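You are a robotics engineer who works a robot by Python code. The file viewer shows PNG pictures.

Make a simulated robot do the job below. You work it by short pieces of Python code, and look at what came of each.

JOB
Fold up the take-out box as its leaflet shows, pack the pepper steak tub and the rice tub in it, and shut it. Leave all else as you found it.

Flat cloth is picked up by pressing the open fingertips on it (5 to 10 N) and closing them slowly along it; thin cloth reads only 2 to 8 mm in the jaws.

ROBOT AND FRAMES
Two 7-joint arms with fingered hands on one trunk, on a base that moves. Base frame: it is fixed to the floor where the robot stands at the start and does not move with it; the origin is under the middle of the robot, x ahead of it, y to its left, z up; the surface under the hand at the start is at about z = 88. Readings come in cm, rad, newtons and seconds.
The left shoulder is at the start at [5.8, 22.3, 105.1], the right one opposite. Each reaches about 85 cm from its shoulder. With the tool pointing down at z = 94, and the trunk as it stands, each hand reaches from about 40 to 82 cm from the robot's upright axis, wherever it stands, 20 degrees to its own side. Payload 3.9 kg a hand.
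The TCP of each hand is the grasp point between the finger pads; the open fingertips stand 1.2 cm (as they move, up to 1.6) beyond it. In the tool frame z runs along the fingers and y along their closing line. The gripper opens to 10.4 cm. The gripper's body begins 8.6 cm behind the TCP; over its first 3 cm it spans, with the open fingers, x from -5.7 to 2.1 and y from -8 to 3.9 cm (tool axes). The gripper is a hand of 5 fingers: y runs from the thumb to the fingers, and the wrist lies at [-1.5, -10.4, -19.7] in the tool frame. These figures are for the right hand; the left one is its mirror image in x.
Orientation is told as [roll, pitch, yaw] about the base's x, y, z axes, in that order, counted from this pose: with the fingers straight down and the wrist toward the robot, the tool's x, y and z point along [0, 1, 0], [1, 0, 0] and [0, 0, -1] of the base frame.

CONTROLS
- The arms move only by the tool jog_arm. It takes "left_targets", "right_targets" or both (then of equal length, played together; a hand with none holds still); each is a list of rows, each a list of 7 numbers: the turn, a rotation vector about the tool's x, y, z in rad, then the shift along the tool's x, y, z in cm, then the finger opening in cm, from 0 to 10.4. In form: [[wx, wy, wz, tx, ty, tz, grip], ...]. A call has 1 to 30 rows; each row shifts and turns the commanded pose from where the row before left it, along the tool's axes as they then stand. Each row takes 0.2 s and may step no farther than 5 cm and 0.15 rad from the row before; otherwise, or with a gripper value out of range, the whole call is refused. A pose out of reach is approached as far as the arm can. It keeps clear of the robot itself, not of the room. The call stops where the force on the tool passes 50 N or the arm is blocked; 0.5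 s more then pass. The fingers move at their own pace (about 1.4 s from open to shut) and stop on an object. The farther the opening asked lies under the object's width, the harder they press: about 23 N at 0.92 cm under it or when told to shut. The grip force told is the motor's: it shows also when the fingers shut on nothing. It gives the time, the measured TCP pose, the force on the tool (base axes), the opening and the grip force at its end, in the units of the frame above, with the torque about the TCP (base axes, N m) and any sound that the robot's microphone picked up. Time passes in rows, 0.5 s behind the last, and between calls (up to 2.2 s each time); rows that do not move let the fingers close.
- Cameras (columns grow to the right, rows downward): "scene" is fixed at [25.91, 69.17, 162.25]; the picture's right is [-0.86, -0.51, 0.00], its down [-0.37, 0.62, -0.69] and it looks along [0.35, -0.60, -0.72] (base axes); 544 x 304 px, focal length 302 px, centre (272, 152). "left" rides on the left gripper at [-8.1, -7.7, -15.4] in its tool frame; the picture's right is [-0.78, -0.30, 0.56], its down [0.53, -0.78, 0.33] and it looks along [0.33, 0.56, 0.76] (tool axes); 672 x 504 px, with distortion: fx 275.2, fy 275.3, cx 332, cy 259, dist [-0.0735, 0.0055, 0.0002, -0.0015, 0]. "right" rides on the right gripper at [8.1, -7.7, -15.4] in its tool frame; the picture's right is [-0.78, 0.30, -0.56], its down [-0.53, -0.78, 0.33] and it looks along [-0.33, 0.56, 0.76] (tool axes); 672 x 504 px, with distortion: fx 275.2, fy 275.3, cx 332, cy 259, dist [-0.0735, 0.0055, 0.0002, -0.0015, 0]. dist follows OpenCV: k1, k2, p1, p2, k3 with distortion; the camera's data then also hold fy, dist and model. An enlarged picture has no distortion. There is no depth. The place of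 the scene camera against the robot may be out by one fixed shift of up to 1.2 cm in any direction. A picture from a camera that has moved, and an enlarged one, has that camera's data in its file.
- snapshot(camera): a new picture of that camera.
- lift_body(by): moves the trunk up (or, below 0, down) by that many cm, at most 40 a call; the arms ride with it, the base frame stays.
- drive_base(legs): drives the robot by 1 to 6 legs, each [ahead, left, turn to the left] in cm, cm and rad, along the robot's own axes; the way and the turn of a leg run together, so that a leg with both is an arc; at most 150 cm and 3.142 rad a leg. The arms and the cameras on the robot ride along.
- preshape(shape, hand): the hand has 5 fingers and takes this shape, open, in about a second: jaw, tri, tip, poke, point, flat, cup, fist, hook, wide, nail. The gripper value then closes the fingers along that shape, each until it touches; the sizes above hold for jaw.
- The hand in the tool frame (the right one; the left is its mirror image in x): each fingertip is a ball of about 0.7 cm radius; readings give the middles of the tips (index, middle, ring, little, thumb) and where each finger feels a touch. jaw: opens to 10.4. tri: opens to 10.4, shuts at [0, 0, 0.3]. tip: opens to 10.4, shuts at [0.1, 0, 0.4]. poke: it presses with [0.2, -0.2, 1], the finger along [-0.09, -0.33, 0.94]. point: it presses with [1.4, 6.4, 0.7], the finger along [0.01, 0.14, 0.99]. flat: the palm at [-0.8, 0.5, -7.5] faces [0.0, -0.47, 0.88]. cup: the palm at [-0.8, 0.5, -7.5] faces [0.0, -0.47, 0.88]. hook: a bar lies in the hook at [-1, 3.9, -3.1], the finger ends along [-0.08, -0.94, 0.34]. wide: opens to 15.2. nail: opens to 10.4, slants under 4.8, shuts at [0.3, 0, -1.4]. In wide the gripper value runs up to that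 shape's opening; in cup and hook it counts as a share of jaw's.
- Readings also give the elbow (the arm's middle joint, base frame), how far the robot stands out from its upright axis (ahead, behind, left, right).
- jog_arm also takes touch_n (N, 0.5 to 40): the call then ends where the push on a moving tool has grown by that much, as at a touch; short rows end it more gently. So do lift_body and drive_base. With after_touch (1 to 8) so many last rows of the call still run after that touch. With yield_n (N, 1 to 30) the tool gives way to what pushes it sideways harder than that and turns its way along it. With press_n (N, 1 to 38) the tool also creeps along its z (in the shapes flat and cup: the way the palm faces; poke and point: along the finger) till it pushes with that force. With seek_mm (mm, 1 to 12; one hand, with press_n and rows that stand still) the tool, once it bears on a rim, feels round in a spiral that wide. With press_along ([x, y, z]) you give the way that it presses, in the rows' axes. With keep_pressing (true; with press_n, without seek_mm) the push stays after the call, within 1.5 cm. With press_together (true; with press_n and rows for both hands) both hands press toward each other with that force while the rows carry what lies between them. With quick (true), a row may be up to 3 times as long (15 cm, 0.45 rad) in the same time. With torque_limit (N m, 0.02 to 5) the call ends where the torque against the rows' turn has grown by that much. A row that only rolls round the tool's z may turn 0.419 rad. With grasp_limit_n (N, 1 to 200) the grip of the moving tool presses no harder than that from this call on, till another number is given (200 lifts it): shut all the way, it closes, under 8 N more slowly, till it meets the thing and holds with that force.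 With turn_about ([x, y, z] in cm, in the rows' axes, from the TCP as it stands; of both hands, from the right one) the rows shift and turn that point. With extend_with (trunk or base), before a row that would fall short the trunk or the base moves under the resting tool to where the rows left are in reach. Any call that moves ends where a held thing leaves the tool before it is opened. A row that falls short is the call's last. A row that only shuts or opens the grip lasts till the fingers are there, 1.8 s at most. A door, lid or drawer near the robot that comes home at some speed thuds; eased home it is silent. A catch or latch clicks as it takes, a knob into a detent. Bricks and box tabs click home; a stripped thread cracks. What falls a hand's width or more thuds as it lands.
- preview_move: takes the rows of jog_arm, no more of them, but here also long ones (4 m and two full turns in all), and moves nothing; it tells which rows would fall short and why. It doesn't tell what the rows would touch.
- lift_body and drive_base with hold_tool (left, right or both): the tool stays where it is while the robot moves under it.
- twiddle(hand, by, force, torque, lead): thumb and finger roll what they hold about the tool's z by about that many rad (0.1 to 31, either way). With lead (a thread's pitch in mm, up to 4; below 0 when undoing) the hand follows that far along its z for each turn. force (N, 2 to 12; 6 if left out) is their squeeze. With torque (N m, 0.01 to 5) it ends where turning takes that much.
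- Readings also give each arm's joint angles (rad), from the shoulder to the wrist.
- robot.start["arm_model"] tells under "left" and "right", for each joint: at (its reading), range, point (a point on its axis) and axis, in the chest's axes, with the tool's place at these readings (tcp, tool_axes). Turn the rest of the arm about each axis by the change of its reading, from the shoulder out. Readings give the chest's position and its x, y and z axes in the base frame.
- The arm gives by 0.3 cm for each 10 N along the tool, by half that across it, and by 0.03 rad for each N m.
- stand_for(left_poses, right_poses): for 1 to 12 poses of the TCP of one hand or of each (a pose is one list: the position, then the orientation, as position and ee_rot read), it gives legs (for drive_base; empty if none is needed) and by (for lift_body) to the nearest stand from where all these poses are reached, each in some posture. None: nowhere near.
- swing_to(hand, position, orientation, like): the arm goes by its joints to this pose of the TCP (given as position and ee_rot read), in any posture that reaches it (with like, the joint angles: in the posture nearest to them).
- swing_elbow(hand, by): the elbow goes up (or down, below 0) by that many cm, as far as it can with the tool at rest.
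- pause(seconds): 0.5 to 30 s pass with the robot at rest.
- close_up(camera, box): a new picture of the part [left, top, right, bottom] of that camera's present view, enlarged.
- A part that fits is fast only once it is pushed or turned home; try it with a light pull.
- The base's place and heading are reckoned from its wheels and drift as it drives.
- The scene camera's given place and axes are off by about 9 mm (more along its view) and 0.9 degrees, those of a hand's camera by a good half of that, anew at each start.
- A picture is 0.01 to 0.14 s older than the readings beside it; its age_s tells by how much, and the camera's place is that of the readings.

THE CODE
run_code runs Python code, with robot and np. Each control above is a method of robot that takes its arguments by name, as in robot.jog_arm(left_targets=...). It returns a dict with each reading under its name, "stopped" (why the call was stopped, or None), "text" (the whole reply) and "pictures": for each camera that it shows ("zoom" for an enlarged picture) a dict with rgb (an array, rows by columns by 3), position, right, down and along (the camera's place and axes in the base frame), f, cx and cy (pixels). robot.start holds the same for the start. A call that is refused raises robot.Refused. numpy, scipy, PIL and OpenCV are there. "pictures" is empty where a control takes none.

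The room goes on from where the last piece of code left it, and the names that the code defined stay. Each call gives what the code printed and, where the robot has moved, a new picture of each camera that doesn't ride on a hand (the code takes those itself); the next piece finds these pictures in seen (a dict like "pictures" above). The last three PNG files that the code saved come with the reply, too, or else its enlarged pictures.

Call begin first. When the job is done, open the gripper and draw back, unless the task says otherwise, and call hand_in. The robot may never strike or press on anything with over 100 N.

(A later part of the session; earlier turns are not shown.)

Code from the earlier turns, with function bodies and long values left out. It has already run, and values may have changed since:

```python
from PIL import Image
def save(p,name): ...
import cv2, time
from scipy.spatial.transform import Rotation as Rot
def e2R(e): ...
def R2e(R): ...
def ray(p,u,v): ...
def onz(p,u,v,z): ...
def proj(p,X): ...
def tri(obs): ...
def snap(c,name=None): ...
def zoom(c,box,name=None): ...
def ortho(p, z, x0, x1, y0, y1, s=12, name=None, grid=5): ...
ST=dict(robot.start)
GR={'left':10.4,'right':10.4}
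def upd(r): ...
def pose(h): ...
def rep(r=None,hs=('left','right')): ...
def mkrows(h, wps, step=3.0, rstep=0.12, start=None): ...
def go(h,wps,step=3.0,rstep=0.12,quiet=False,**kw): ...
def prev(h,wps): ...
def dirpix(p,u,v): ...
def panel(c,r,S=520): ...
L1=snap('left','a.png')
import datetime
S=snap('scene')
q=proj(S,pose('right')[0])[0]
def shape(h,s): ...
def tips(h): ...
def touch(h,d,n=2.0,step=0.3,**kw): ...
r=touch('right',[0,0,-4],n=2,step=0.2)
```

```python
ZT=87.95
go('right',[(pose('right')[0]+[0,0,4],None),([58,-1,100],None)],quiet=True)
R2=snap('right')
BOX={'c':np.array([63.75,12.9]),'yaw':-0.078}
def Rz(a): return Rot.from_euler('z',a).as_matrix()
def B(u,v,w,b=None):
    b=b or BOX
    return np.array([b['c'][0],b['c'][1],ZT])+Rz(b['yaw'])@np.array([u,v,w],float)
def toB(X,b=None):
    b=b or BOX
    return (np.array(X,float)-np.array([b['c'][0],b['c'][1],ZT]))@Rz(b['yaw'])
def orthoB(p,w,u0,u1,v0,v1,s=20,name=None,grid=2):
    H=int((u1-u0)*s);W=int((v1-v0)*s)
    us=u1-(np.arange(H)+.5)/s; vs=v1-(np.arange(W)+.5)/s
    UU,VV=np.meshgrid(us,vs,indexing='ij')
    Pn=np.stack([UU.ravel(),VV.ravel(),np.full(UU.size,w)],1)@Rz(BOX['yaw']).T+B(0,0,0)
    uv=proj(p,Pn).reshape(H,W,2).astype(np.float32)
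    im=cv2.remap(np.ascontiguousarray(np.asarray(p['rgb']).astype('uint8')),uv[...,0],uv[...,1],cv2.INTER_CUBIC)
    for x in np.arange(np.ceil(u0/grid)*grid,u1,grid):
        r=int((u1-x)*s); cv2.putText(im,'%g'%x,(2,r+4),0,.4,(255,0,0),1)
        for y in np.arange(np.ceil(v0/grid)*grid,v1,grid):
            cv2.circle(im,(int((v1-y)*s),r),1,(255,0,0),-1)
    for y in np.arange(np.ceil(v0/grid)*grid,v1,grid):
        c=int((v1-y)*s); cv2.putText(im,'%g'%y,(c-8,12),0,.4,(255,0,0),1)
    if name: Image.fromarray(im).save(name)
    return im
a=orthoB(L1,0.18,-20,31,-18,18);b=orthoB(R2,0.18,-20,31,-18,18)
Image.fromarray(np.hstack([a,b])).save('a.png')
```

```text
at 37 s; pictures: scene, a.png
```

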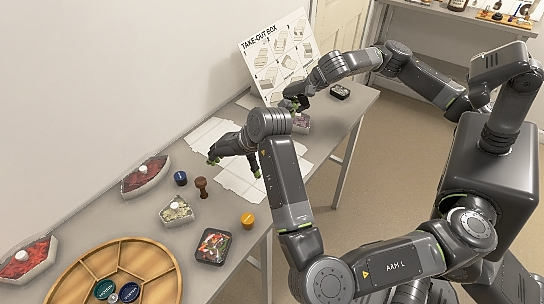

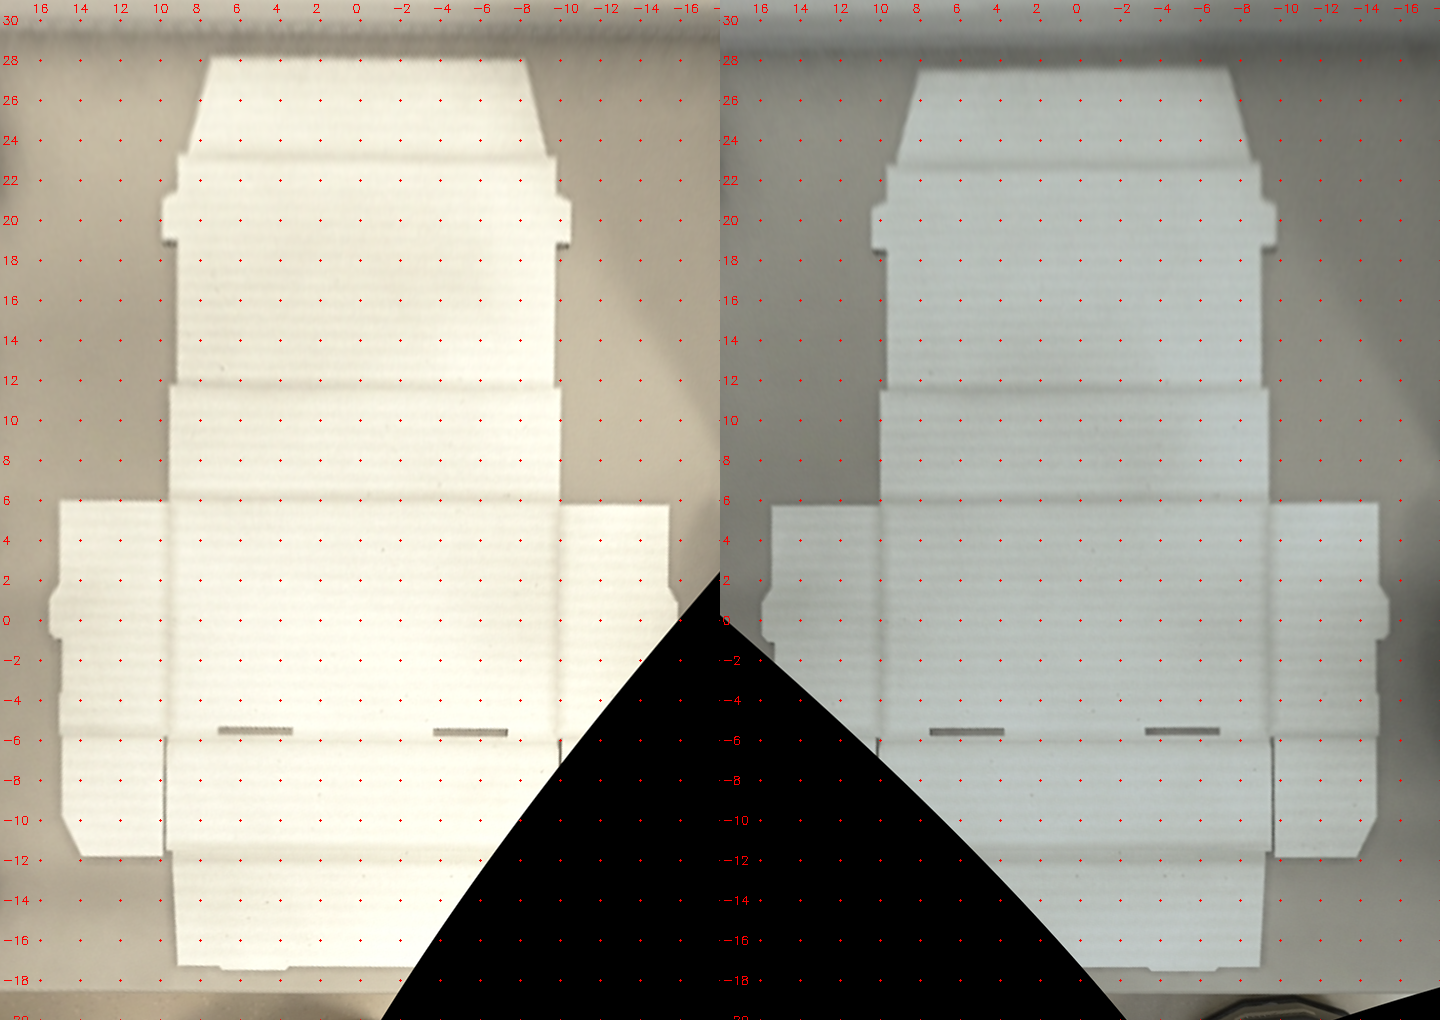

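```python
go('right',[([54,-8,108],None)],quiet=True)
go('left',[([54,26,109],None)],quiet=True)
tgt=B(-18.6-52,0,0)[:2]; cur=np.array(ST['robot x, y, heading'][:2]); d=tgt-cur
r=upd(robot.drive_base(legs=[[float(d[0]),float(d[1]),0],[0,0,-0.079]])); rep(r); print(r['robot x, y, heading'],tgt)
L3=snap('left','a.png');R3=snap('right','b.png')
```

```text
t=41.1
  left p=[ 49.19  40.18 108.91] e=[0.001, 0.0, -0.073] F=[-0.2  0.7  0.2] w=10.37 g=0.1
  right p=[ 46.37   6.68 107.94] e=[0.001, -0.001, -0.078] F=[0.2 0.2 0.5] w=0.00 g=0.0
[-6.86, 18.01, -0.07] [-6.64 18.4 ]
at 41 s; pictures: scene, a.png, b.png
```

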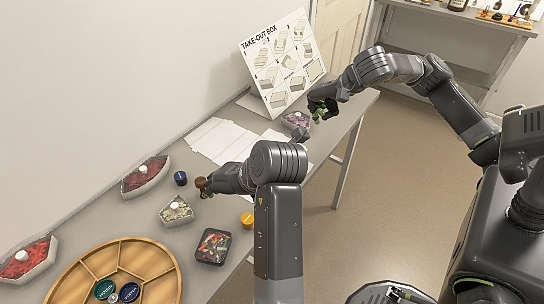

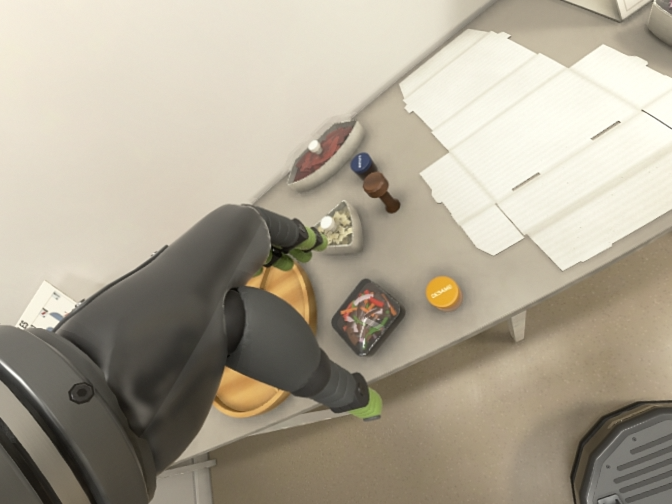

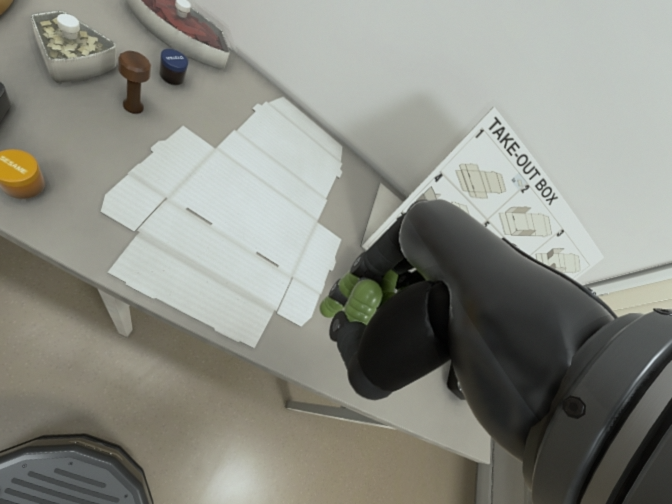

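```python
def RB(r=0,p=0,y=0): return Rz(BOX['yaw'])@e2R([r,p,y])
def snapH(h,name=None):
    p=snap(h,name); p['hand']=h; p['tp'],p['tR']=pose(h); return p
zoom('left',[310,260,430,370],'a.png')
zoom('left',[0,200,330,480],'b.png')
CAL=[snapH('left'),snapH('right')]
go('right',[(B(-14,-26,22),RB())],quiet=True)
for pos,R in [(B(-4,14,16),RB(0,0,-0.3)),(B(-2,4,14),RB(0,0,-0.9)),(B(-10,8,10),RB(0,-0.3,0)),(B(-2,16,18),RB(-0.3,0.2,-0.5))]:
    go('left',[(pos,R)],quiet=True); upd(robot.pause(seconds=0.5)); CAL.append(snapH('left'))
go('left',[(B(-14,28,22),RB())],quiet=True)
for pos,R in [(B(-4,-12,16),RB(0,0,0.3)),(B(-2,-4,14),RB(0,0,0.9)),(B(-10,-8,10),RB(0,-0.3,0)),(B(-4,-14,18),RB(0.3,0.2,0.5))]:
    go('right',[(pos,R)],quiet=True); upd(robot.pause(seconds=0.5)); CAL.append(snapH('right'))
rep()
Image.fromarray(np.vstack([np.hstack([cv2.resize(c['rgb'],(448,336)) for c in CAL[i:i+4]]) for i in (2,6)])).save('c.png')
```

```text
t=65.4
  left p=[ 51.69  42.06 109.85] e=[0.001, -0.002, -0.081] F=[ 0.3  0.  -0.4] w=10.37 g=0.0
  right p=[ 57.96   0.07 105.34] e=[0.262, 0.16, 0.37] F=[-0.3  0.2  0.7] w=0.00 g=0.0
  | left_mean force: [-0.43, 0.13, -0.08]
  | right_mean force: [0.21, -0.41, -0.02]
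at 65 s; pictures: scene, a.png, b.png, c.png
```

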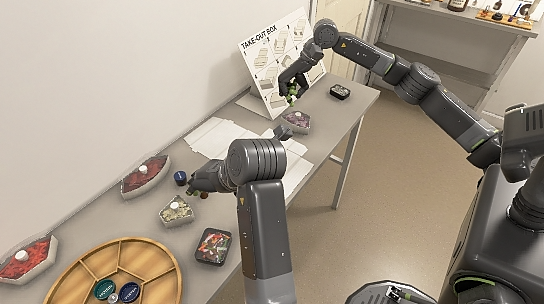

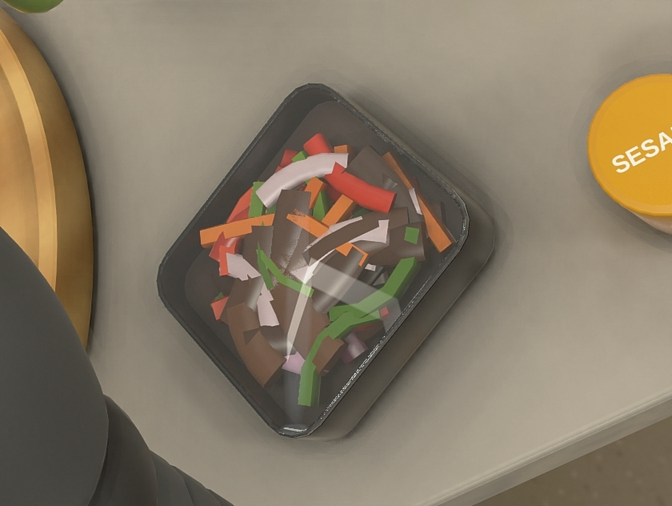

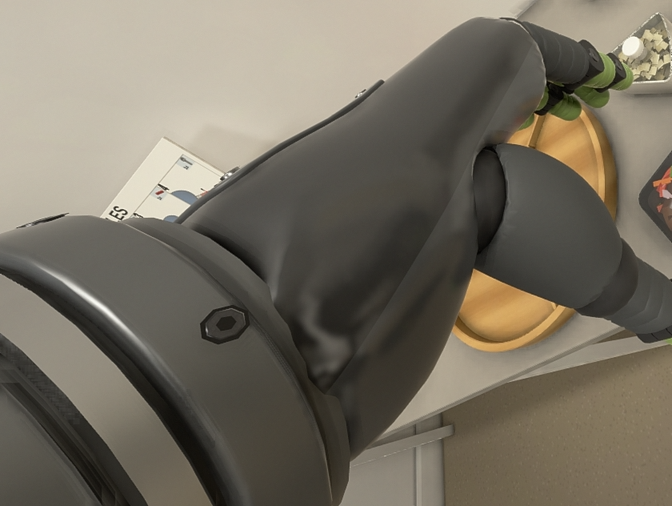

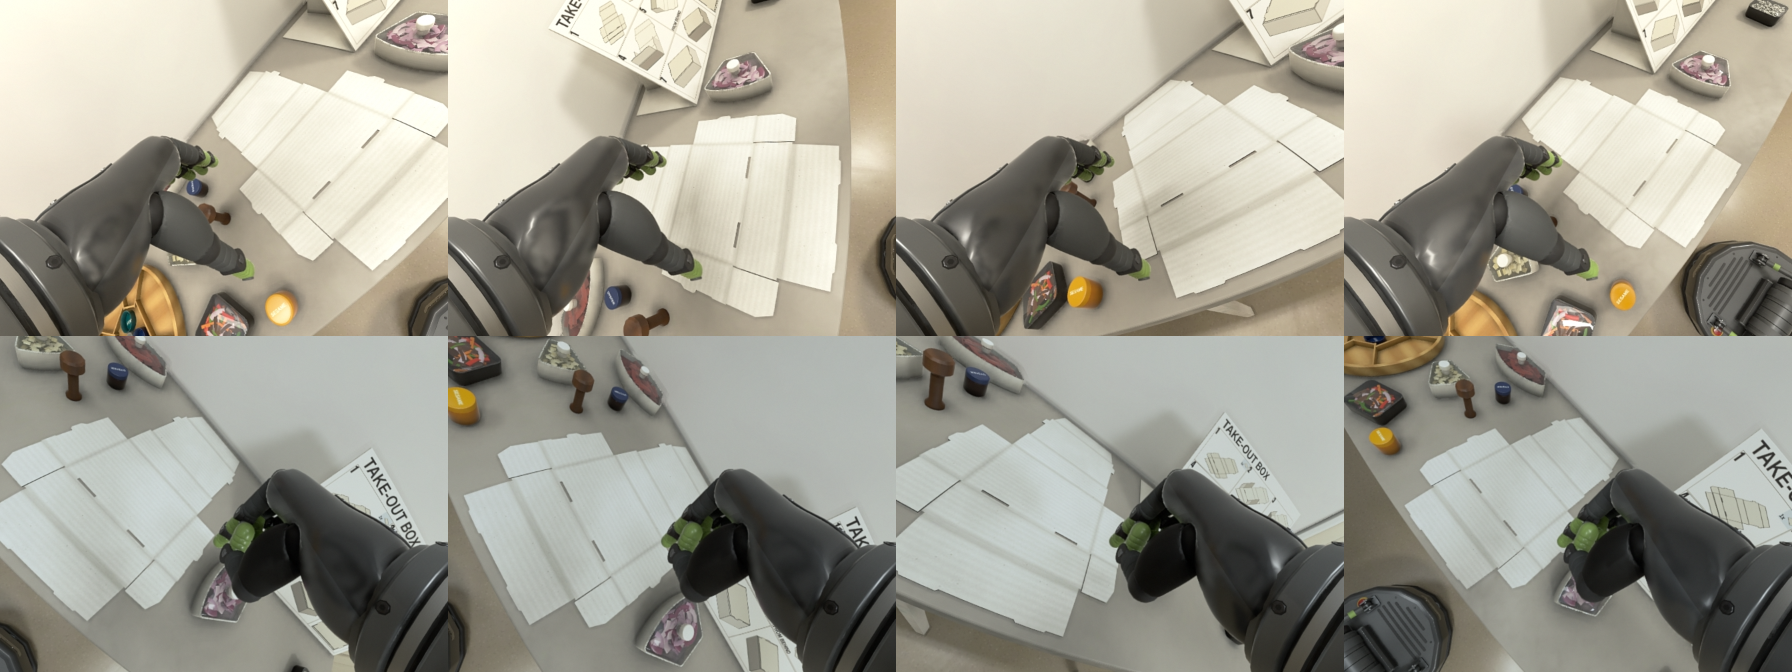

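```python
from scipy.optimize import least_squares
from scipy.ndimage import map_coordinates, gaussian_filter
G=dict(uS1=5.85,uS0=-11.8,vS=15.2,uF=-17.3,vF0=9.3,vF1=9.05,vB=9.7,vL=9.3,uT=27.85,vT0=8.9,vT1=7.7)
GK=list(G)
def segs(G):
    S=[]
    for s in (1,-1):
        S+=[((G['uS1'],s*10.3),(G['uS1'],s*14.7),(1,0)),
            ((5.4,s*G['vS']),(2.2,s*G['vS']),(0,s)),
            ((-6.2,s*(G['vS']-.08)),(-9.2,s*(G['vS']-.08)),(0,s)),
            ((G['uS0'],s*10.3),(G['uS0'],s*13.6),(-1,0)),
            ((-12.5,s*G['vF0']),(-16.9,s*G['vF1']),(0,s)),
            ((6.6,s*G['vB']),(11.2,s*G['vB']),(0,s)),
            ((12.3,s*G['vL']),(18,s*G['vL']),(0,s)),
            ((23.4,s*G['vT0']),(27.4,s*G['vT1']),(0,s))]
    S+=[((G['uF'],-3),(G['uF'],3),(-1,0)),((G['uT'],-7),(G['uT'],7),(1,0))]
    P_=[];N_=[]
    for a,b,n in S:
        for t in np.linspace(0,1,7):
            P_.append(np.array(a)*(1-t)+np.array(b)*t);N_.append(n)
    return np.array(P_),np.array(N_,float)
CC={'left':np.zeros(6),'right':np.zeros(6),'scene':np.zeros(6)}
def corr(p,c):
    q=dict(p); A=np.stack([p['right'],p['down'],p['along']],1)
    A2=A@Rot.from_rotvec(c[3:]).as_matrix()
    q['position']=np.array(p['position'])+A@c[:3]; q['right'],q['down'],q['along']=A2.T
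    return q
def W(uv,w,b): return np.c_[uv,np.full(len(uv),w)]@Rz(b['yaw']).T+np.array([b['c'][0],b['c'][1],ZT])
def unpack(x):
    b={'c':x[:2],'yaw':x[2]}; g=dict(zip(GK,x[3:3+len(GK)])); c={'left':x[-12:-6],'right':x[-6:]}
    return b,g,c
x=np.r_[BOX['c'],BOX['yaw'],[G[k] for k in GK],np.zeros(12)]; x0=x.copy()
for it,rad in enumerate([14,9,5,3,3]):
    b,g,c=unpack(x); uv,n=segs(g); obs=[]
    for p in CAL:
        q=corr(p,c[p['hand']]); gray=gaussian_filter(p['rgb'].astype(float).mean(2),0.7)
        a=proj(q,W(uv,.1,b)); t=proj(q,W(uv+0.05*n[:,::-1]*[1,-1],.1,b))-a; o=proj(q,W(uv+0.05*n,.1,b))-a
        nn=np.c_[t[:,1],-t[:,0]]; nn/=np.linalg.norm(nn,axis=1)[:,None]; nn*=np.sign((nn*o).sum(1))[:,None]
        ss=np.arange(-rad,rad+.01,.25); idx=[];E=[]
        for i in range(len(a)):
            if not(rad+3<a[i,0]<672-rad-3 and rad+3<a[i,1]<504-rad-3): continue
            pr=map_coordinates(gray,[a[i,1]-.5+ss*nn[i,1],a[i,0]-.5+ss*nn[i,0]],order=1)
            if pr.min()<85: continue
            d=-np.gradient(pr); k=d.argmax()
            if d[k]<2.5 or k<3 or k>len(ss)-4: continue
            ww=np.clip(d[max(0,k-5):k+6],0,None)**2; s0=(ww*ss[max(0,k-5):k+6]).sum()/ww.sum()
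            idx.append(i);E.append(a[i]+s0*nn[i])
        obs.append((p,np.array(idx),np.array(E),nn[idx]))
    def res(x):
        b,g,c=unpack(x); uv,n=segs(g); R_=[]
        for p,idx,E,nn in obs:
            R_.append(((proj(corr(p,c[p['hand']]),W(uv[idx],.1,b))-E)*nn).sum(1))
        R_.append((x[3:3+len(GK)]-x0[3:3+len(GK)])/0.3)
        R_.append(x[-12:]/np.tile([.3,.3,.3,.01,.01,.01],2))
        return np.concatenate(R_)
    s=least_squares(res,x,loss='soft_l1',f_scale=0.7); x=s.x
    print(it,[len(o[1]) for o in obs],np.median(abs(s.fun)),np.percentile(abs(s.fun),90))
b,g,c=unpack(x); print(b,{k:round(v,2) for k,v in g.items()}); print(np.round(c['left'],4).tolist(),np.round(c['right'],4).tolist())
```

```text
0 [102, 121, 112, 75, 107, 122, 117, 95, 102, 99] 0.3819358129798486 0.9486940772688234
1 [103, 121, 111, 77, 108, 121, 118, 94, 106, 112] 0.37787245452832235 0.911401747211266
2 [104, 125, 114, 83, 110, 122, 119, 97, 108, 114] 0.3765860673205125 0.9152320069891249
3 [104, 126, 115, 84, 111, 125, 121, 97, 110, 114] 0.36795549551629486 0.903353622094555
4 [104, 126, 115, 84, 111, 125, 121, 97, 110, 114] 0.3713942005500625 0.9097845090046898
{'c': array([63.73, 12.55]), 'yaw': np.float64(-0.090927017858777)} {'uS1': np.float64(5.77), 'uS0': np.float64(-11.69), 'vS': np.float64(14.97), 'uF': np.float64(-17.06), 'vF0': np.float64(9.34), 'vF1': np.float64(9.09), 'vB': np.float64(9.62), 'vL': np.float64(9.28), 'uT': np.float64(27.41), 'vT0': np.float64(8.69), 'vT1': np.float64(7.7)}
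[-0.0946, -0.0307, 0.6469, -0.0001, 0.0057, 0.0111] [-0.3506, 0.1869, 0.4378, -0.0041, 0.004, 0.0156]
at 65 s; pictures: none, as the robot has not moved
```

```python
BOX.update(c=b['c'].copy(),yaw=float(b['yaw'])); G.update(g); CC.update(c); BOX0=dict(BOX)
CAL=[corr(p,CC[p['hand']]) for p in CAL]
def snap(c,name=None):
    p=corr(robot.snapshot(camera=c)['pictures'][c],CC[c])
    if name: save(p,name)
    return p
def zoom(c,box,name=None):
    Wd,Hd=(544,304) if c=='scene' else (672,504)
    box=[max(0,box[0]),max(0,box[1]),min(Wd,box[2]),min(Hd,box[3])]
    p=corr(robot.close_up(camera=c,box=[int(b) for b in box])['pictures']['zoom'],CC[c])
    if name: save(p,name)
    return p
z=robot.close_up(camera='right',box=[10,10,110,90])['pictures']['zoom']; s_=robot.snapshot(camera='right')['pictures']['right']
print(z['along'],s_['along'],z['f'],z['cx'],z['cy'])
a=orthoB(CAL[0],0,-22,30,-5,50,s=14,grid=4); b_=orthoB(CAL[5],0,-22,30,-55,5,s=14,grid=4)
Image.fromarray(np.hstack([a,b_])).save('a.png')
Rs=e2R([0.85,0,0.5])
prev('right',[(B(-8,0,16),Rs)])
go('left',[(B(-30,42,14),RB(0,0,0.3))],quiet=True)
go('right',[(B(-8,0,16),Rs)])
ims=[]
for sh in ['poke','point','tip','jaw']:
    shape('right',sh)
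    if sh=='jaw': go('right',[(None,None,0)],quiet=True)
    S=snap('scene'); p,R=pose('right'); q=proj(S,p+R@[0,0,-5])[0]
    z=zoom('scene',[q[0]-50,q[1]-35,q[0]+50,q[1]+35]); im=z['rgb'].copy()
    for yy in range(-8,9,2):
        for zz in range(-12,3,2):
            u,v=proj(z,p+R@[0,yy,zz])[0]; cv2.circle(im,(int(u),int(v)),2 if (yy or zz) else 4,(255,0,0) if yy else (0,0,255),-1)
    ims.append(im)
Image.fromarray(np.vstack([np.hstack(ims[:2]),np.hstack(ims[2:])])).save('b.png')
```

```text
[ 0.44  0.04 -0.9 ] [ 0.44  0.04 -0.9 ] 1173.3 1676.6 1287.1
every row is in reach
right fingertips at the last pose, as now bent (base frame): [[55.9, 13.5, 103.9], [57.6, 9.3, 106.3], [58.2, 7.7, 105.7], [58.6, 6.5, 105.2], [57.0, 10.6, 107.1]]
t=70.0
  right p=[ 55.9   13.29 103.69] e=[0.854, -0.002, 0.503] F=[-0.9 -0.2  0.5] w=0.00 g=0.1
  | right joints allow a turn about the tool's z of: [1.396, 0.0]
at 79 s; pictures: scene, a.png, b.png
```

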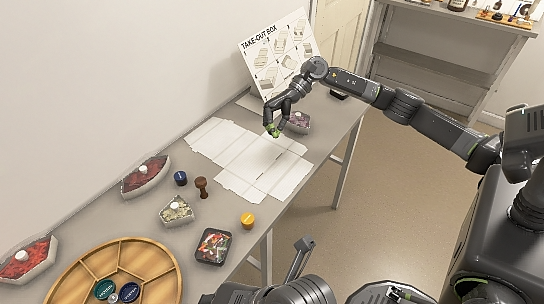

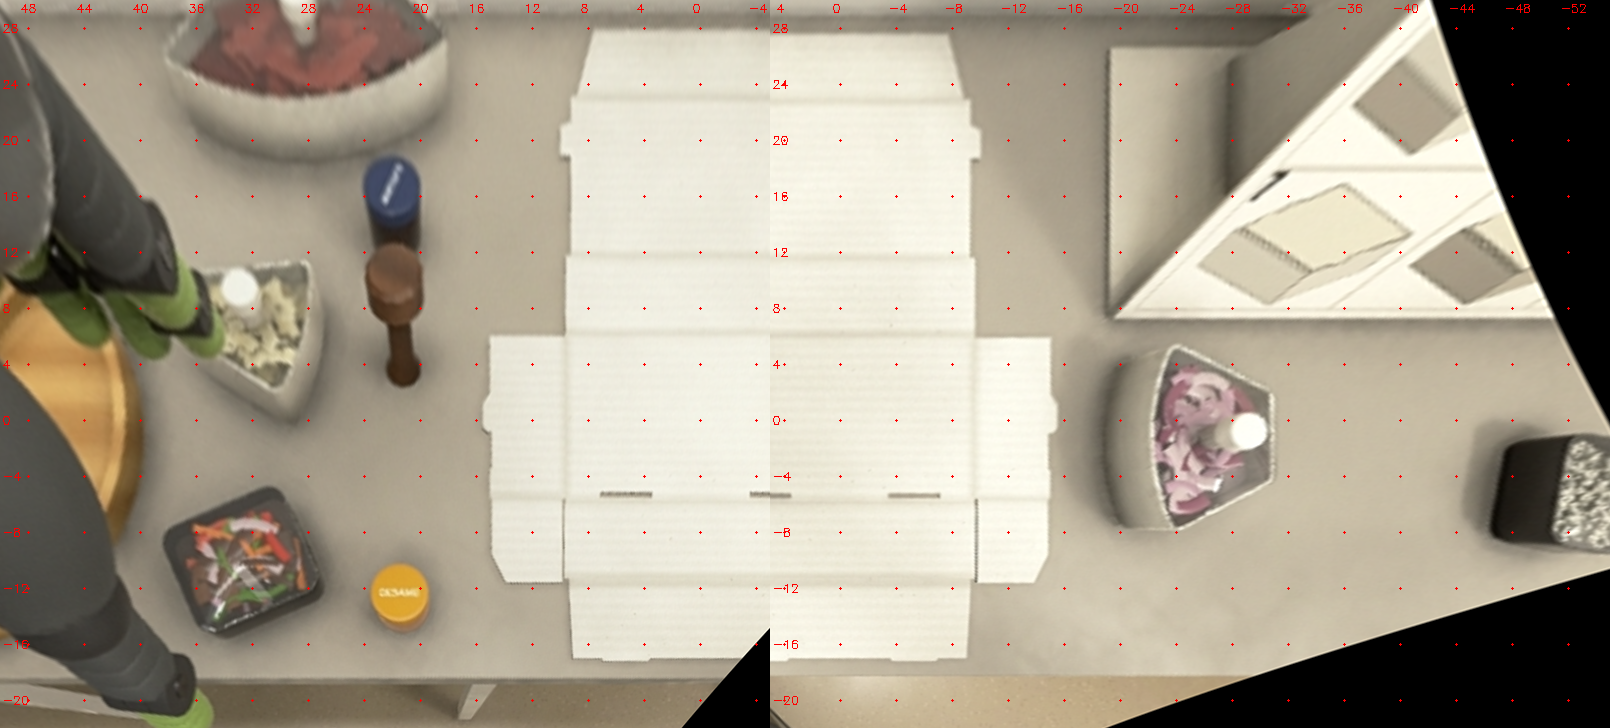

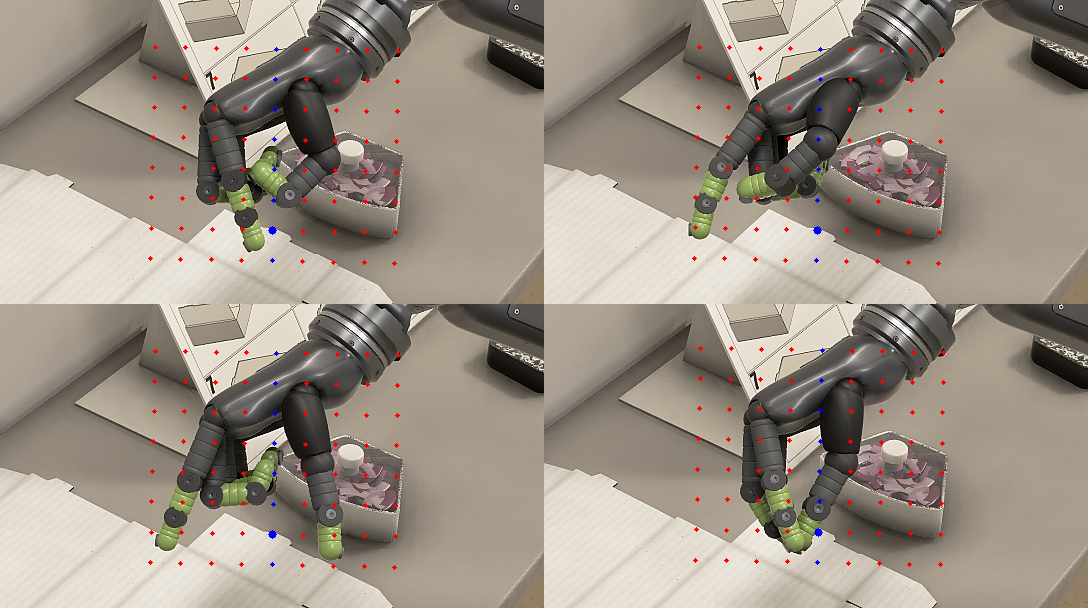

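```python
def T(u,v,w): return B(u,v,w,BOX0)
def toT(X): return toB(X,BOX0)
def RT(r=0,p=0,y=0): return Rz(BOX0['yaw'])@e2R([r,p,y])
# calibrate the scene camera roughly on the present blank
S1=snap('scene')
go('right',[(T(-26,-28,14),RT(0,-0.6,0.6))],quiet=True); shape('right','poke')
go('left',[(T(-16,24,18),RT(),5),(B(2,0,8),RT(),5),(B(2,0,2.6),RT(),5)])
print(np.array(ST['left_fingertips']))
r=touch('left',[0,0,-2.5],n=2,step=0.2); print(toB(tips('left')))
P=snap('left','a.png')
```

```text
t=90.2
  left p=[65.93 12.7  90.66] e=[0.003, 0.001, -0.085] F=[0.1 0.3 0.4] w=4.98 g=0.0
  | left joints allow a turn about the tool's z of: [0.698, -0.349]
[[-0.61  3.23  0.39]
 [ 1.1   3.22  0.42]
 [ 2.72  3.28  0.01]
 [ 4.15  3.44 -1.17]
 [-0.06 -3.29  0.29]]
t=92.5 STOP:stopped in row 9 (left hand): the force on the tool changed by as much as was asked; the commanded pose now lies on the row's line, as far along as the tool got
  left p=[66.38 12.57 89.36] e=[0.003, 0.0, -0.084] F=[1.1 0.9 1.1] w=4.97 g=0.0
  | left_touch: [[-0.99, 3.42, 1.22], [0.7, 3.11, 1.21], -, -, [-0.42, -3.65, 1.19]]
  | left joints allow a turn about the tool's z of: [0.698, -0.349]
  | stopped in row 9 (left hand): the force on the tool changed by as much as was asked; the commanded pose now lies on the row's line, as far along as the tool got
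[[ 5.87 -0.32  1.02]
 [ 5.85  1.39  0.99]
 [ 5.9   3.01  1.41]
 [ 6.05  4.43  2.59]
 [-0.65  0.18  1.12]]
at 92 s; pictures: scene, a.png
```

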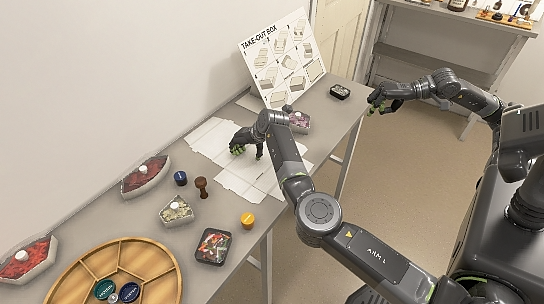

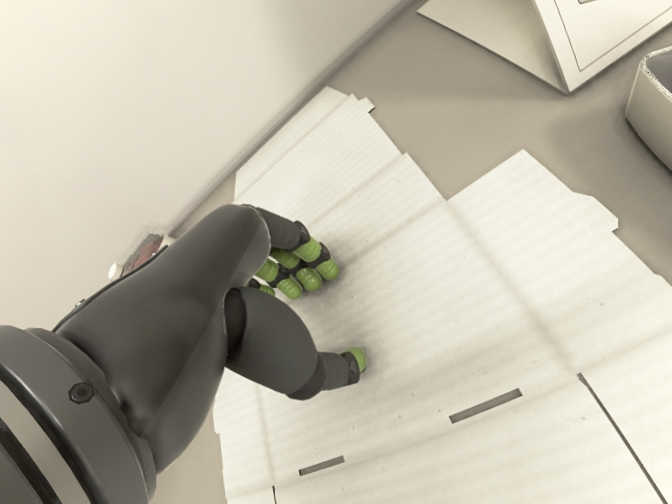

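```python
CMD={}
def sync(*hs,t=0.5):
    upd(robot.pause(seconds=t))
    for h in hs: CMD[h]=pose(h)
def cp(h): return CMD[h][0].copy()
def cR(h): return CMD[h][1].copy()
def fwd(h,rows):
    p,R=CMD[h]
    for w in rows:
        p=p+R@np.array(w[3:6]); R=R@Rot.from_rotvec(w[:3]).as_matrix()
    return p,R
def go(h,wps,step=3.0,rstep=0.12,quiet=False,**kw):
    rows=mkrows(h,wps,step,rstep,start=CMD[h])
    for i in range(0,len(rows),30):
        ch=rows[i:i+30]
        r=upd(robot.jog_arm(**{h+'_targets':ch},**kw))
        GR[h]=ch[-1][6]
        if r['stopped'] or 'press_n' in kw or 'yield_n' in kw or 'short' in r['text']:
            CMD[h]=pose(h)
            if r['stopped'] or 'short' in r['text']:
                quiet=False; break
        else: CMD[h]=fwd(h,ch)
    if not quiet: rep(r,(h,))
    return r
def touch(h,d,n=2.0,step=0.3,**kw):
    return go(h,[(cp(h)+np.array(d,float),None)],step=step,touch_n=n,**kw)
def prev(h,wps):
    rows=mkrows(h,wps,step=20,rstep=0.5,start=CMD[h])
    r=robot.preview_move(**{h+'_targets':rows}); print(r['text']); return r
def dT(u,v,w): return Rz(BOX0['yaw'])@np.array([u,v,w],float)
def dB(u,v,w): return Rz(BOX['yaw'])@np.array([u,v,w],float)
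sync('left','right')
p0=cp('left')
r=go('left',[(None,None,None,4),(p0+dT(-15,-1,0),None,None,24),(None,None,None,2)],press_n=4)
print(toT(pose('left')[0]))
P=snap('left','a.png')
```

```text
t=99.1
  left p=[51.29 12.74 89.37] e=[0.003, 0.0, -0.084] F=[ 0.8 -0.6  3.8] w=5.04 g=0.2
  | left_mean force: [1.34, 0.14, 3.64]
  | left_touch: [-, [0.84, 3.13, 1.23], -, -, [-0.42, -3.72, 1.23]]
  | right_mean force: [0.07, -0.18, 0.09]
  | left joints allow a turn about the tool's z of: [2.269, -1.571]
[-12.41  -0.94   1.42]
at 99 s; pictures: scene, a.png
```

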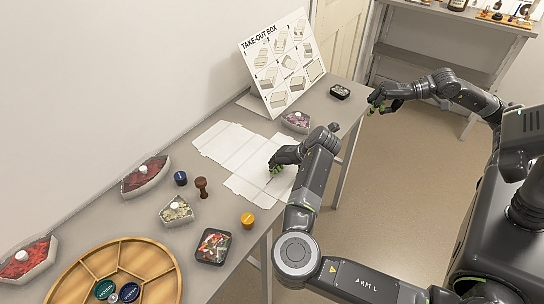

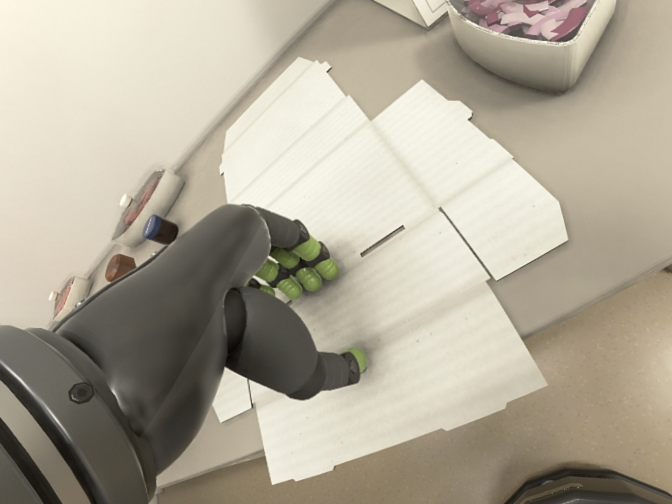

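```python
def segpts(S,k=7):
    P_=[];N_=[]
    for a,b,n in S:
        for t in np.linspace(0,1,k):
            P_.append(np.array(a)*(1-t)+np.array(b)*t);N_.append(n)
    return np.array(P_),np.array(N_,float)
def fitbox(pics,b0,uvn=None,rads=(12,7,4,3),lo=85,thr=2.5):
    uv,n=uvn or segs(G); x=np.r_[b0['c'],b0['yaw']]
    for rad in rads:
        b={'c':x[:2],'yaw':x[2]}; obs=[]
        for q in pics:
            gray=gaussian_filter(q['rgb'].astype(float).mean(2),0.7); Hh,Ww=gray.shape
            a=proj(q,W(uv,.1,b)); t=proj(q,W(uv+0.05*n[:,::-1]*[1,-1],.1,b))-a; o=proj(q,W(uv+0.05*n,.1,b))-a
            dep=(W(uv,.1,b)-q['position'])@q['along']
            nn=np.c_[t[:,1],-t[:,0]]; nn/=np.linalg.norm(nn,axis=1)[:,None]; nn*=np.sign((nn*o).sum(1))[:,None]
            ss=np.arange(-rad,rad+.01,.25); idx=[];E=[]
            for i in range(len(a)):
                if dep[i]<2 or not(rad+3<a[i,0]<Ww-rad-3 and rad+3<a[i,1]<Hh-rad-3): continue
                pr=map_coordinates(gray,[a[i,1]-.5+ss*nn[i,1],a[i,0]-.5+ss*nn[i,0]],order=1)
                if pr.min()<lo: continue
                d=-np.gradient(pr); k=d.argmax()
                if d[k]<thr or k<3 or k>len(ss)-4: continue
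                ww=np.clip(d[max(0,k-5):k+6],0,None)**2; s0=(ww*ss[max(0,k-5):k+6]).sum()/ww.sum()
                idx.append(i);E.append(a[i]+s0*nn[i])
            if idx: obs.append((q,np.array(idx),np.array(E),nn[idx]))
        def res(x):
            b={'c':x[:2],'yaw':x[2]}
            return np.concatenate([((proj(q,W(uv[idx],.1,b))-E)*nn).sum(1) for q,idx,E,nn in obs])
        s=least_squares(res,x,loss='cauchy',f_scale=1.0); x=s.x
    b={'c':x[:2].copy(),'yaw':float(x[2])}
    print('fit n=%d med=%.2f  T(u,v)=%s dyaw=%.3f'%(len(s.fun),np.median(abs(s.fun)),toT(B(0,0,0,b))[:2],b['yaw']-BOX0['yaw']))
    return b
def box_from(p,px,uv):
    # rigid fit from pixel picks on the flat card
    X=np.array([onz(p,a,b,ZT+.17)[:2] for a,b in px]); U=np.array(uv,float)
    xc,uc=X.mean(0),U.mean(0); A=(U-uc).T@(X-xc); th=np.arctan2(A[0,1]-A[1,0],A[0,0]+A[1,1])
    return {'c':xc-Rz(th)[:2,:2]@uc,'yaw':float(th)}
b=box_from(P,[(422,80),(499,281),(548,385),(272,484)],[(5.77,-15),(-11.7,-9.8),(-17.06,-9.09),(-17.06,9.09)])
BOX.update(fitbox([P],b))
go('left',[(cp('left')+[0,0,3],None),(B(5.5,0,4),RT(),10.4),(None,None,None,3),(B(5.5,0,2.2),None)],quiet=True)
r=touch('left',[0,0,-2],n=2,step=0.2)
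p0=cp('left')
r=go('left',[(None,None,None,4),(p0+dT(-4,-0.3,0),None,None,10),(None,None,None,2)],press_n=4)
P=snap('left','a.png')
```

```text
fit n=97 med=0.27  T(u,v)=[-3.78 -0.22] dyaw=-0.001
t=103.3 STOP:stopped in row 6 (left hand): the force on the tool changed by as much as was asked; the commanded pose now lies on the row's line, as far along as the tool got
  left p=[65.35 12.24 89.34] e=[0.005, -0.008, -0.091] F=[-0.3  0.3  2. ] w=9.81 g=0.0
  | left_touch: [-, [0.72, 6.18, 1.24], -, -, -]
  | left joints allow a turn about the tool's z of: [0.873, -0.524]
  | stopped in row 6 (left hand): the force on the tool changed by as much as was asked; the commanded pose now lies on the row's line, as far along as the tool got
t=106.8
  left p=[61.41 12.3  89.17] e=[0.0, -0.015, -0.093] F=[1.8 0.4 6.2] w=9.81 g=0.0
  | left_mean force: [1.32, -0.41, 4.56]
  | left_touch: [-, [0.82, 6.25, 1.2], -, -, -]
  | right_mean force: [-0.05, -0.24, -0.54]
  | left joints allow a turn about the tool's z of: [1.222, -0.873]
at 107 s; pictures: scene, a.png
```

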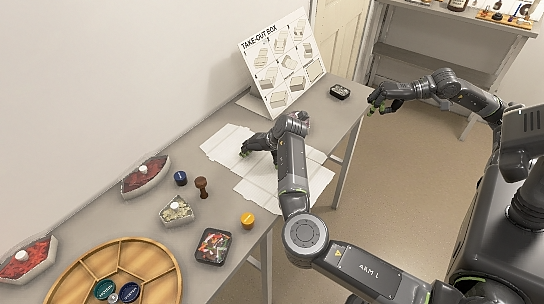

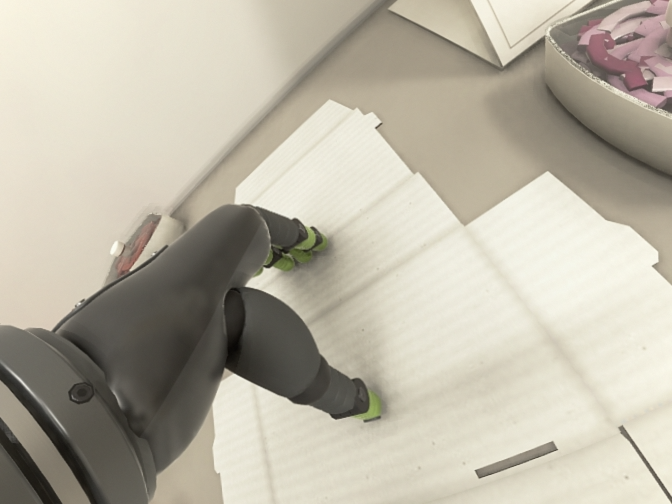

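```python
b={'c':BOX['c']+dT(-4,-.3,0)[:2],'yaw':BOX['yaw']}
BOX.update(fitbox([P],b))
cu=toT(B(0,0,0))
d=dT(-15.2-cu[0],-1.2-cu[1],0)
r=go('left',[(None,None,None,2),(cp('left')+d,None,None,16),(None,None,None,2)],press_n=4)
P=snap('left','a.png'); Q=snap('right','b.png')
BOX.update(fitbox([P],{'c':BOX['c']+d[:2],'yaw':BOX['yaw']}))
```

```text
fit n=55 med=0.16  T(u,v)=[-7.45 -0.57] dyaw=0.011
t=113.2
  left p=[53.71 12.3  89.24] e=[-0.001, -0.012, -0.093] F=[0.9 0.5 3.5] w=9.81 g=0.1
  | left_mean force: [1.5, 0.02, 3.81]
  | left_touch: [-, [0.67, 6.05, 1.07], -, -, -]
  | right_mean force: [-0.05, -0.65, 0.0]
  | left joints allow a turn about the tool's z of: [1.92, -1.396]
fit n=53 med=0.14  T(u,v)=[-15.26  -1.11] dyaw=0.012
at 114 s; pictures: scene, a.png, b.png
```

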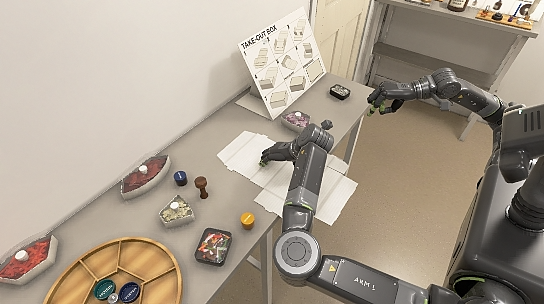

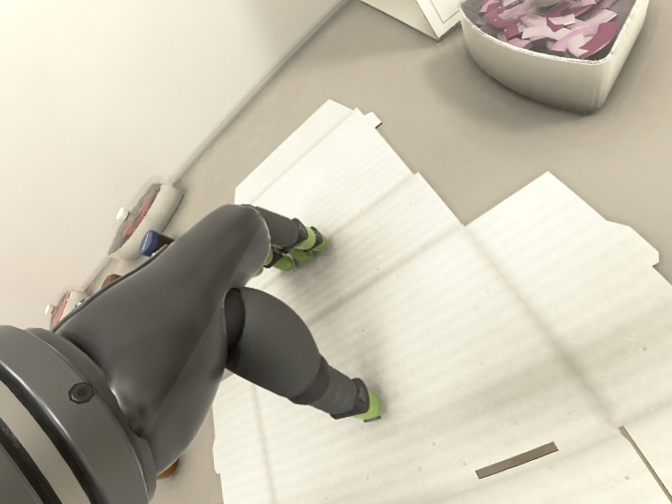

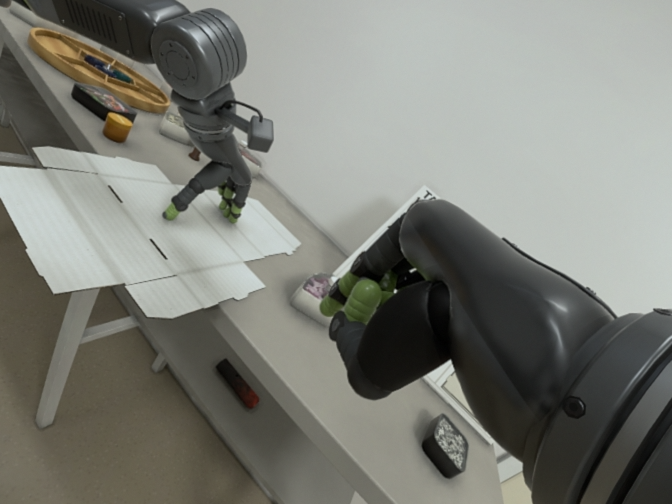

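```python
r=go('left',[(cp('left')+[0,0,.6],RB(0,-0.04,0))],quiet=True)
r=go('left',[(None,None,None,12)],press_n=10,keep_pressing=True)
def tipoff(h,i=0): return np.array(ST[h+'_fingertips'][i],float)
def at(h,X,R,i=0): return (np.array(X)-R@tipoff(h,i),R)
Rr=RB(0,-1.3,0.8)
w1=at('right',B(-12,-24,4),Rr); w2=at('right',B(-6.5,-18,-1.8),Rr); w3=at('right',B(-4.9,-13.6,-1.8),Rr)
prev('right',[w1,w2,w3,at('right',B(-4,-10.5,4),RB(0,-1.0,0.8)),at('right',B(-3,-8,3.9),RB(0,-0.8,0.8))])
```

```text
t=119.2
  left p=[53.56 12.18 89.13] e=[0.0, -0.029, -0.081] F=[-3.4  1.1  9.8] w=9.54 g=0.0
  | left_mean force: [-1.47, 0.3, 8.7]
  | left_still pressing with: 10
  | left_touch: [-, [0.93, 6.25, 1.02], -, -, [-0.31, -6.44, 0.77]]
  | right_mean force: [-0.19, -0.14, 0.11]
  | left joints allow a turn about the tool's z of: [2.094, -1.571]
right hand would fall short: row 1, 2, 3 (row 1: joint 7 at its end (1 is at the shoulder); short by 4.9 cm and 0.349 rad; another posture of the arm reaches the last pose; with extend_with the robot looks for a place from which the rows are in reach)
right fingertips at the last pose, as now bent (base frame): [[44.9, 5.3, 91.8], [42.7, 1.8, 94.9], [43.1, 0.1, 95.2], [43.6, -1.2, 95.5], [42.1, 3.3, 94.6]]
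at 119 s; pictures: scene
```

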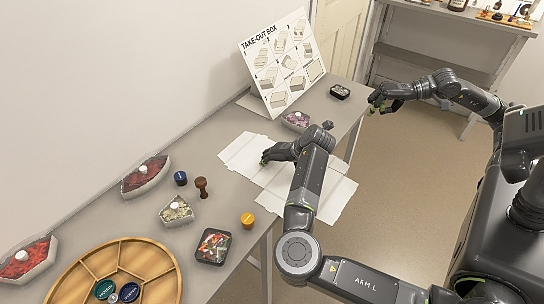

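```python
AM=robot.start['arm_model']
def chest():
    return np.array(ST['chest position'],float),np.array(ST['chest axes'],float).T
def rodr(a,t):
    K=np.array([[0,-a[2],a[1]],[a[2],0,-a[0]],[-a[1],a[0],0]]); return np.eye(3)+np.sin(t)*K+(1-np.cos(t))*K@K
AMn={h:dict(at=np.array(m['at']),pt=np.array(m['point']),ax=np.array(m['axis'])/np.linalg.norm(m['axis'],axis=1)[:,None],tcp=np.array(m['tcp']),R=np.array(m['tool_axes']).T,rg=np.array(m['range'])) for h,m in AM.items()}
def fk(h,q,ch=None,full=False):
    m=AMn[h]; cpos,cRr=ch or chest(); R=cRr.copy(); t=cpos.copy(); pts=[];axs=[]
    for i in range(7):
        pts.append(R@m['pt'][i]+t); axs.append(R@m['ax'][i])
        Ri=rodr(m['ax'][i],q[i]-m['at'][i]); t=t+R@(m['pt'][i]-Ri@m['pt'][i]); R=R@Ri
    p=R@m['tcp']+t; Rt=R@m['R']
    return (p,Rt,np.array(pts),np.array(axs)) if full else (p,Rt)
def ik(h,p,R,q0,ch=None,it=60,center=0.0):
    q=np.array(q0,float); rg=AMn[h]['rg']; ch=ch or chest()
    for k in range(it):
        pp,RR,pts,axs=fk(h,q,ch,True)
        e=np.r_[(p-pp)/20,Rot.from_matrix(R@RR.T).as_rotvec()]
        J=np.vstack([np.cross(axs,pp-pts).T/20,axs.T])
        Ji=J.T@np.linalg.inv(J@J.T+1e-3*np.eye(6)); dq=Ji@e
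        if center:
            g_=np.clip(rg[:,0]+.35-q,0,None)-np.clip(q-(rg[:,1]-.35),0,None)
            if k<it-10: dq+=center*(np.eye(7)-Ji@J)@g_
        elif np.linalg.norm(e)<1e-3: break
        dq*=min(1,0.4/max(1e-9,abs(dq).max())); q=np.clip(q+dq,rg[:,0],rg[:,1])
    pp,RR=fk(h,q,ch)
    return q,np.linalg.norm(p-pp)+20*np.linalg.norm(Rot.from_matrix(R@RR.T).as_rotvec())
def margin(h,q): rg=AMn[h]['rg']; return np.minimum(q-rg[:,0],rg[:,1]-q).min()
rng=np.random.default_rng(0)
def postures(h,wps,n=25,show=6,ch=None):
    rg=AMn[h]['rg']; out=[]
    for s in range(n):
        q0=np.array(ST[h+'_joint angles']) if s==0 else rng.uniform(rg[:,0],rg[:,1])
        q,e=ik(h,wps[0][0],wps[0][1],q0,ch,center=.5)
        if e>.3: continue
        qs=[q];ok=True
        for w in wps[1:]:
            q,e=ik(h,w[0],w[1],q,ch,it=35,center=.5)
            if e>.3: ok=False;break
            qs.append(q)
        if ok: out.append((min(margin(h,q) for q in qs),s,qs))
    out.sort(key=lambda o:-o[0]); res=[]
    for o in out:
        if all(abs(o[2][0]-r_[2][0]).max()>.6 for r_ in res): res.append(o)
    for m,s,qs in res[:show]:
        print('m=%.2f s=%d'%(m,s),qs[0],'->',qs[-1],'elbowT',toT(fk(h,qs[0],ch,True)[2][3]).round(0),toT(fk(h,qs[-1],ch,True)[2][3]).round(0))
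    return res
for h in('left','right'):
    print(fk(h,ST[h+'_joint angles'])[0],ST[h+'_position'],ST[h+'_joint angles'],ST[h+'_elbow'],fk(h,ST[h+'_joint angles'],None,True)[2][3])
wR=[w1,w2,w3,at('right',B(-4,-10.5,4),RB(0,-1.0,0.8)),at('right',B(-3,-8,3.9),RB(0,-0.8,0.8))]
res=postures('right',wR)
print('with down pose'); res2=postures('right',wR+[(B(0,0,10),RB())])
```

```text
[53.51 12.33 89.41] [53.56, 12.18, 89.13] [1.669, 0.227, -1.372, 1.48, 0.855, -1.503, 1.197] [33.06, 43.11, 103.68] [ 33.02  42.95 103.67]
[ 35.76 -12.33 102.35] [36.08, -12.43, 102.22] [0.082, 1.356, 0.517, 2.283, -1.576, 0.81, -3.0] [-3.56, -36.87, 99.07] [ -3.89 -36.88  99.07]
m=0.37 s=20 [ 0.19  1.56 -0.68  2.07  1.    0.94  0.19] -> [ 0.83  0.94 -0.73  2.14  0.87 -0.44  0.3 ] elbowT [-62. -56.  16.] [-50. -49.   2.]
m=0.37 s=19 [-0.11  0.56  0.37  2.07 -0.73  0.76  1.68] -> [ 1.66  1.11 -1.73  2.14 -0.31 -0.26  1.77] elbowT [-70. -41. -10.] [-48. -51.  16.]
m=0.35 s=11 [ 1.72  1.56 -2.22  2.07  1.01  0.96  0.18] -> [ 2.04  1.03 -2.19  2.14  2.36  0.38 -0.78] elbowT [-62. -56.  16.] [-46. -50.  22.]
m=0.33 s=17 [ 0.31 -0.07  0.8   2.07  1.77 -1.47 -1.02] -> [ 0.51  0.19  0.01  2.14  0.98 -1.17 -0.42] elbowT [-59. -22. -15.] [-52. -29. -12.]
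m=0.33 s=23 [-0.12  0.59  0.36  2.07  2.45 -0.74 -1.49] -> [ 1.88  1.07 -2.    2.14  2.53  0.31 -1.01] elbowT [-70. -42.  -9.] [-47. -51.  19.]
m=0.05 s=9 [ 0.66  1.56 -1.15  2.07 -2.14 -0.95 -2.95] -> [ 0.97  1.02 -0.9   2.14 -2.41  0.36 -2.64] elbowT [-62. -56.  16.] [-50. -50.   5.]
with down pose
m=0.37 s=3 [-0.18  0.72  0.3   2.07 -0.46  0.66  1.46] -> [ 2.32  0.29 -1.94  1.65  1.48 -1.2   1.39] elbowT [-71. -45.  -6.] [-38. -30.  34.]
m=0.22 s=18 [-0.37  1.27  0.08  2.07 -2.51 -0.71 -2.65] -> [ 1.8   0.3  -1.26  1.65 -2.12  1.72 -1.92] elbowT [-67. -55.   8.] [-33. -31.  20.]
m=0.10 s=19 [ 0.97  1.56 -1.47  2.07  1.    0.95  0.19] -> [ 2.69  0.01 -2.47  1.65  1.97 -0.71  1.3 ] elbowT [-62. -56.  16.] [-45. -22.  43.]
m=0.00 s=21 [ 2.06  1.56 -2.57  2.07  1.02  0.96  0.18] -> [ 2.64  0.08 -2.38  1.65  1.86 -0.79  1.34] elbowT [-62. -56.  16.] [-43. -24.  42.]
at 119 s; pictures: none, as the robot has not moved
```

```python
def swing(h,p,R,like=None):
    kw={} if like is None else {'like':[float(x) for x in like]}
    r=upd(robot.swing_to(hand=h,position=[float(x) for x in p],orientation=[float(x) for x in R2e(R)],**kw))
    sync(h); rep(r,(h,)); print(np.array(ST[h+'_joint angles']),toT(ST[h+'_elbow']))
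go('right',[(T(-30,-36,20),None)],quiet=True)
pS=T(-30,-36,18)
q,e=ik('right',pS,Rr,[0.5,1.2,-0.7,2.1,0.6,0.5,0.7],center=.5); print(q,e,toT(fk('right',q,None,True)[2][3]))
swing('right',pS,Rr,q)
prev('right',wR);
```

```text
t=122.8
  right p=[ 35.69 -12.38 102.52] e=[0.028, -0.587, 0.485] F=[-0.7  0.2  1.2] w=0.00 g=0.0
  | left_still pressing with: 10
  | left_touch: [-, [1.01, 6.17, 1.25], -, -, [-0.29, -6.46, 0.81]]
  | right hand out of reach, approached as far as the arm can: row 1 (row 1: joint 7 at its end (1 is at the shoulder); short by 2.2 cm and 0.0 rad)
  | right joints allow a turn about the tool's z of: [6.283, 0.0]
[ 0.31  2.16 -0.86  2.04  1.2   1.37  0.54] 2.1458431777321087e-14 [-65.65 -51.35  34.26]
Traceback (most recent call last):
  File "code22", line 9, in <module>
    swing('right',pS,Rr,q)
    ~~~~~^^^^^^^^^^^^^^^^^
  File "code22", line 4, in swing
    r=upd(robot.swing_to(hand=h,position=[float(x) for x in p],orientation=[float(x) for x in R2e(R)],**kw))
          ~~~~~~~~~~~~~~^^^^^^^^^^^^^^^^^^^^^^^^^^^^^^^^^^^^^^^^^^^^^^^^^^^^^^^^^^^^^^^^^^^^^^^^^^^^^^^^^^^
Refused: it found no way there; nothing moved
at 123 s; pictures: scene
```

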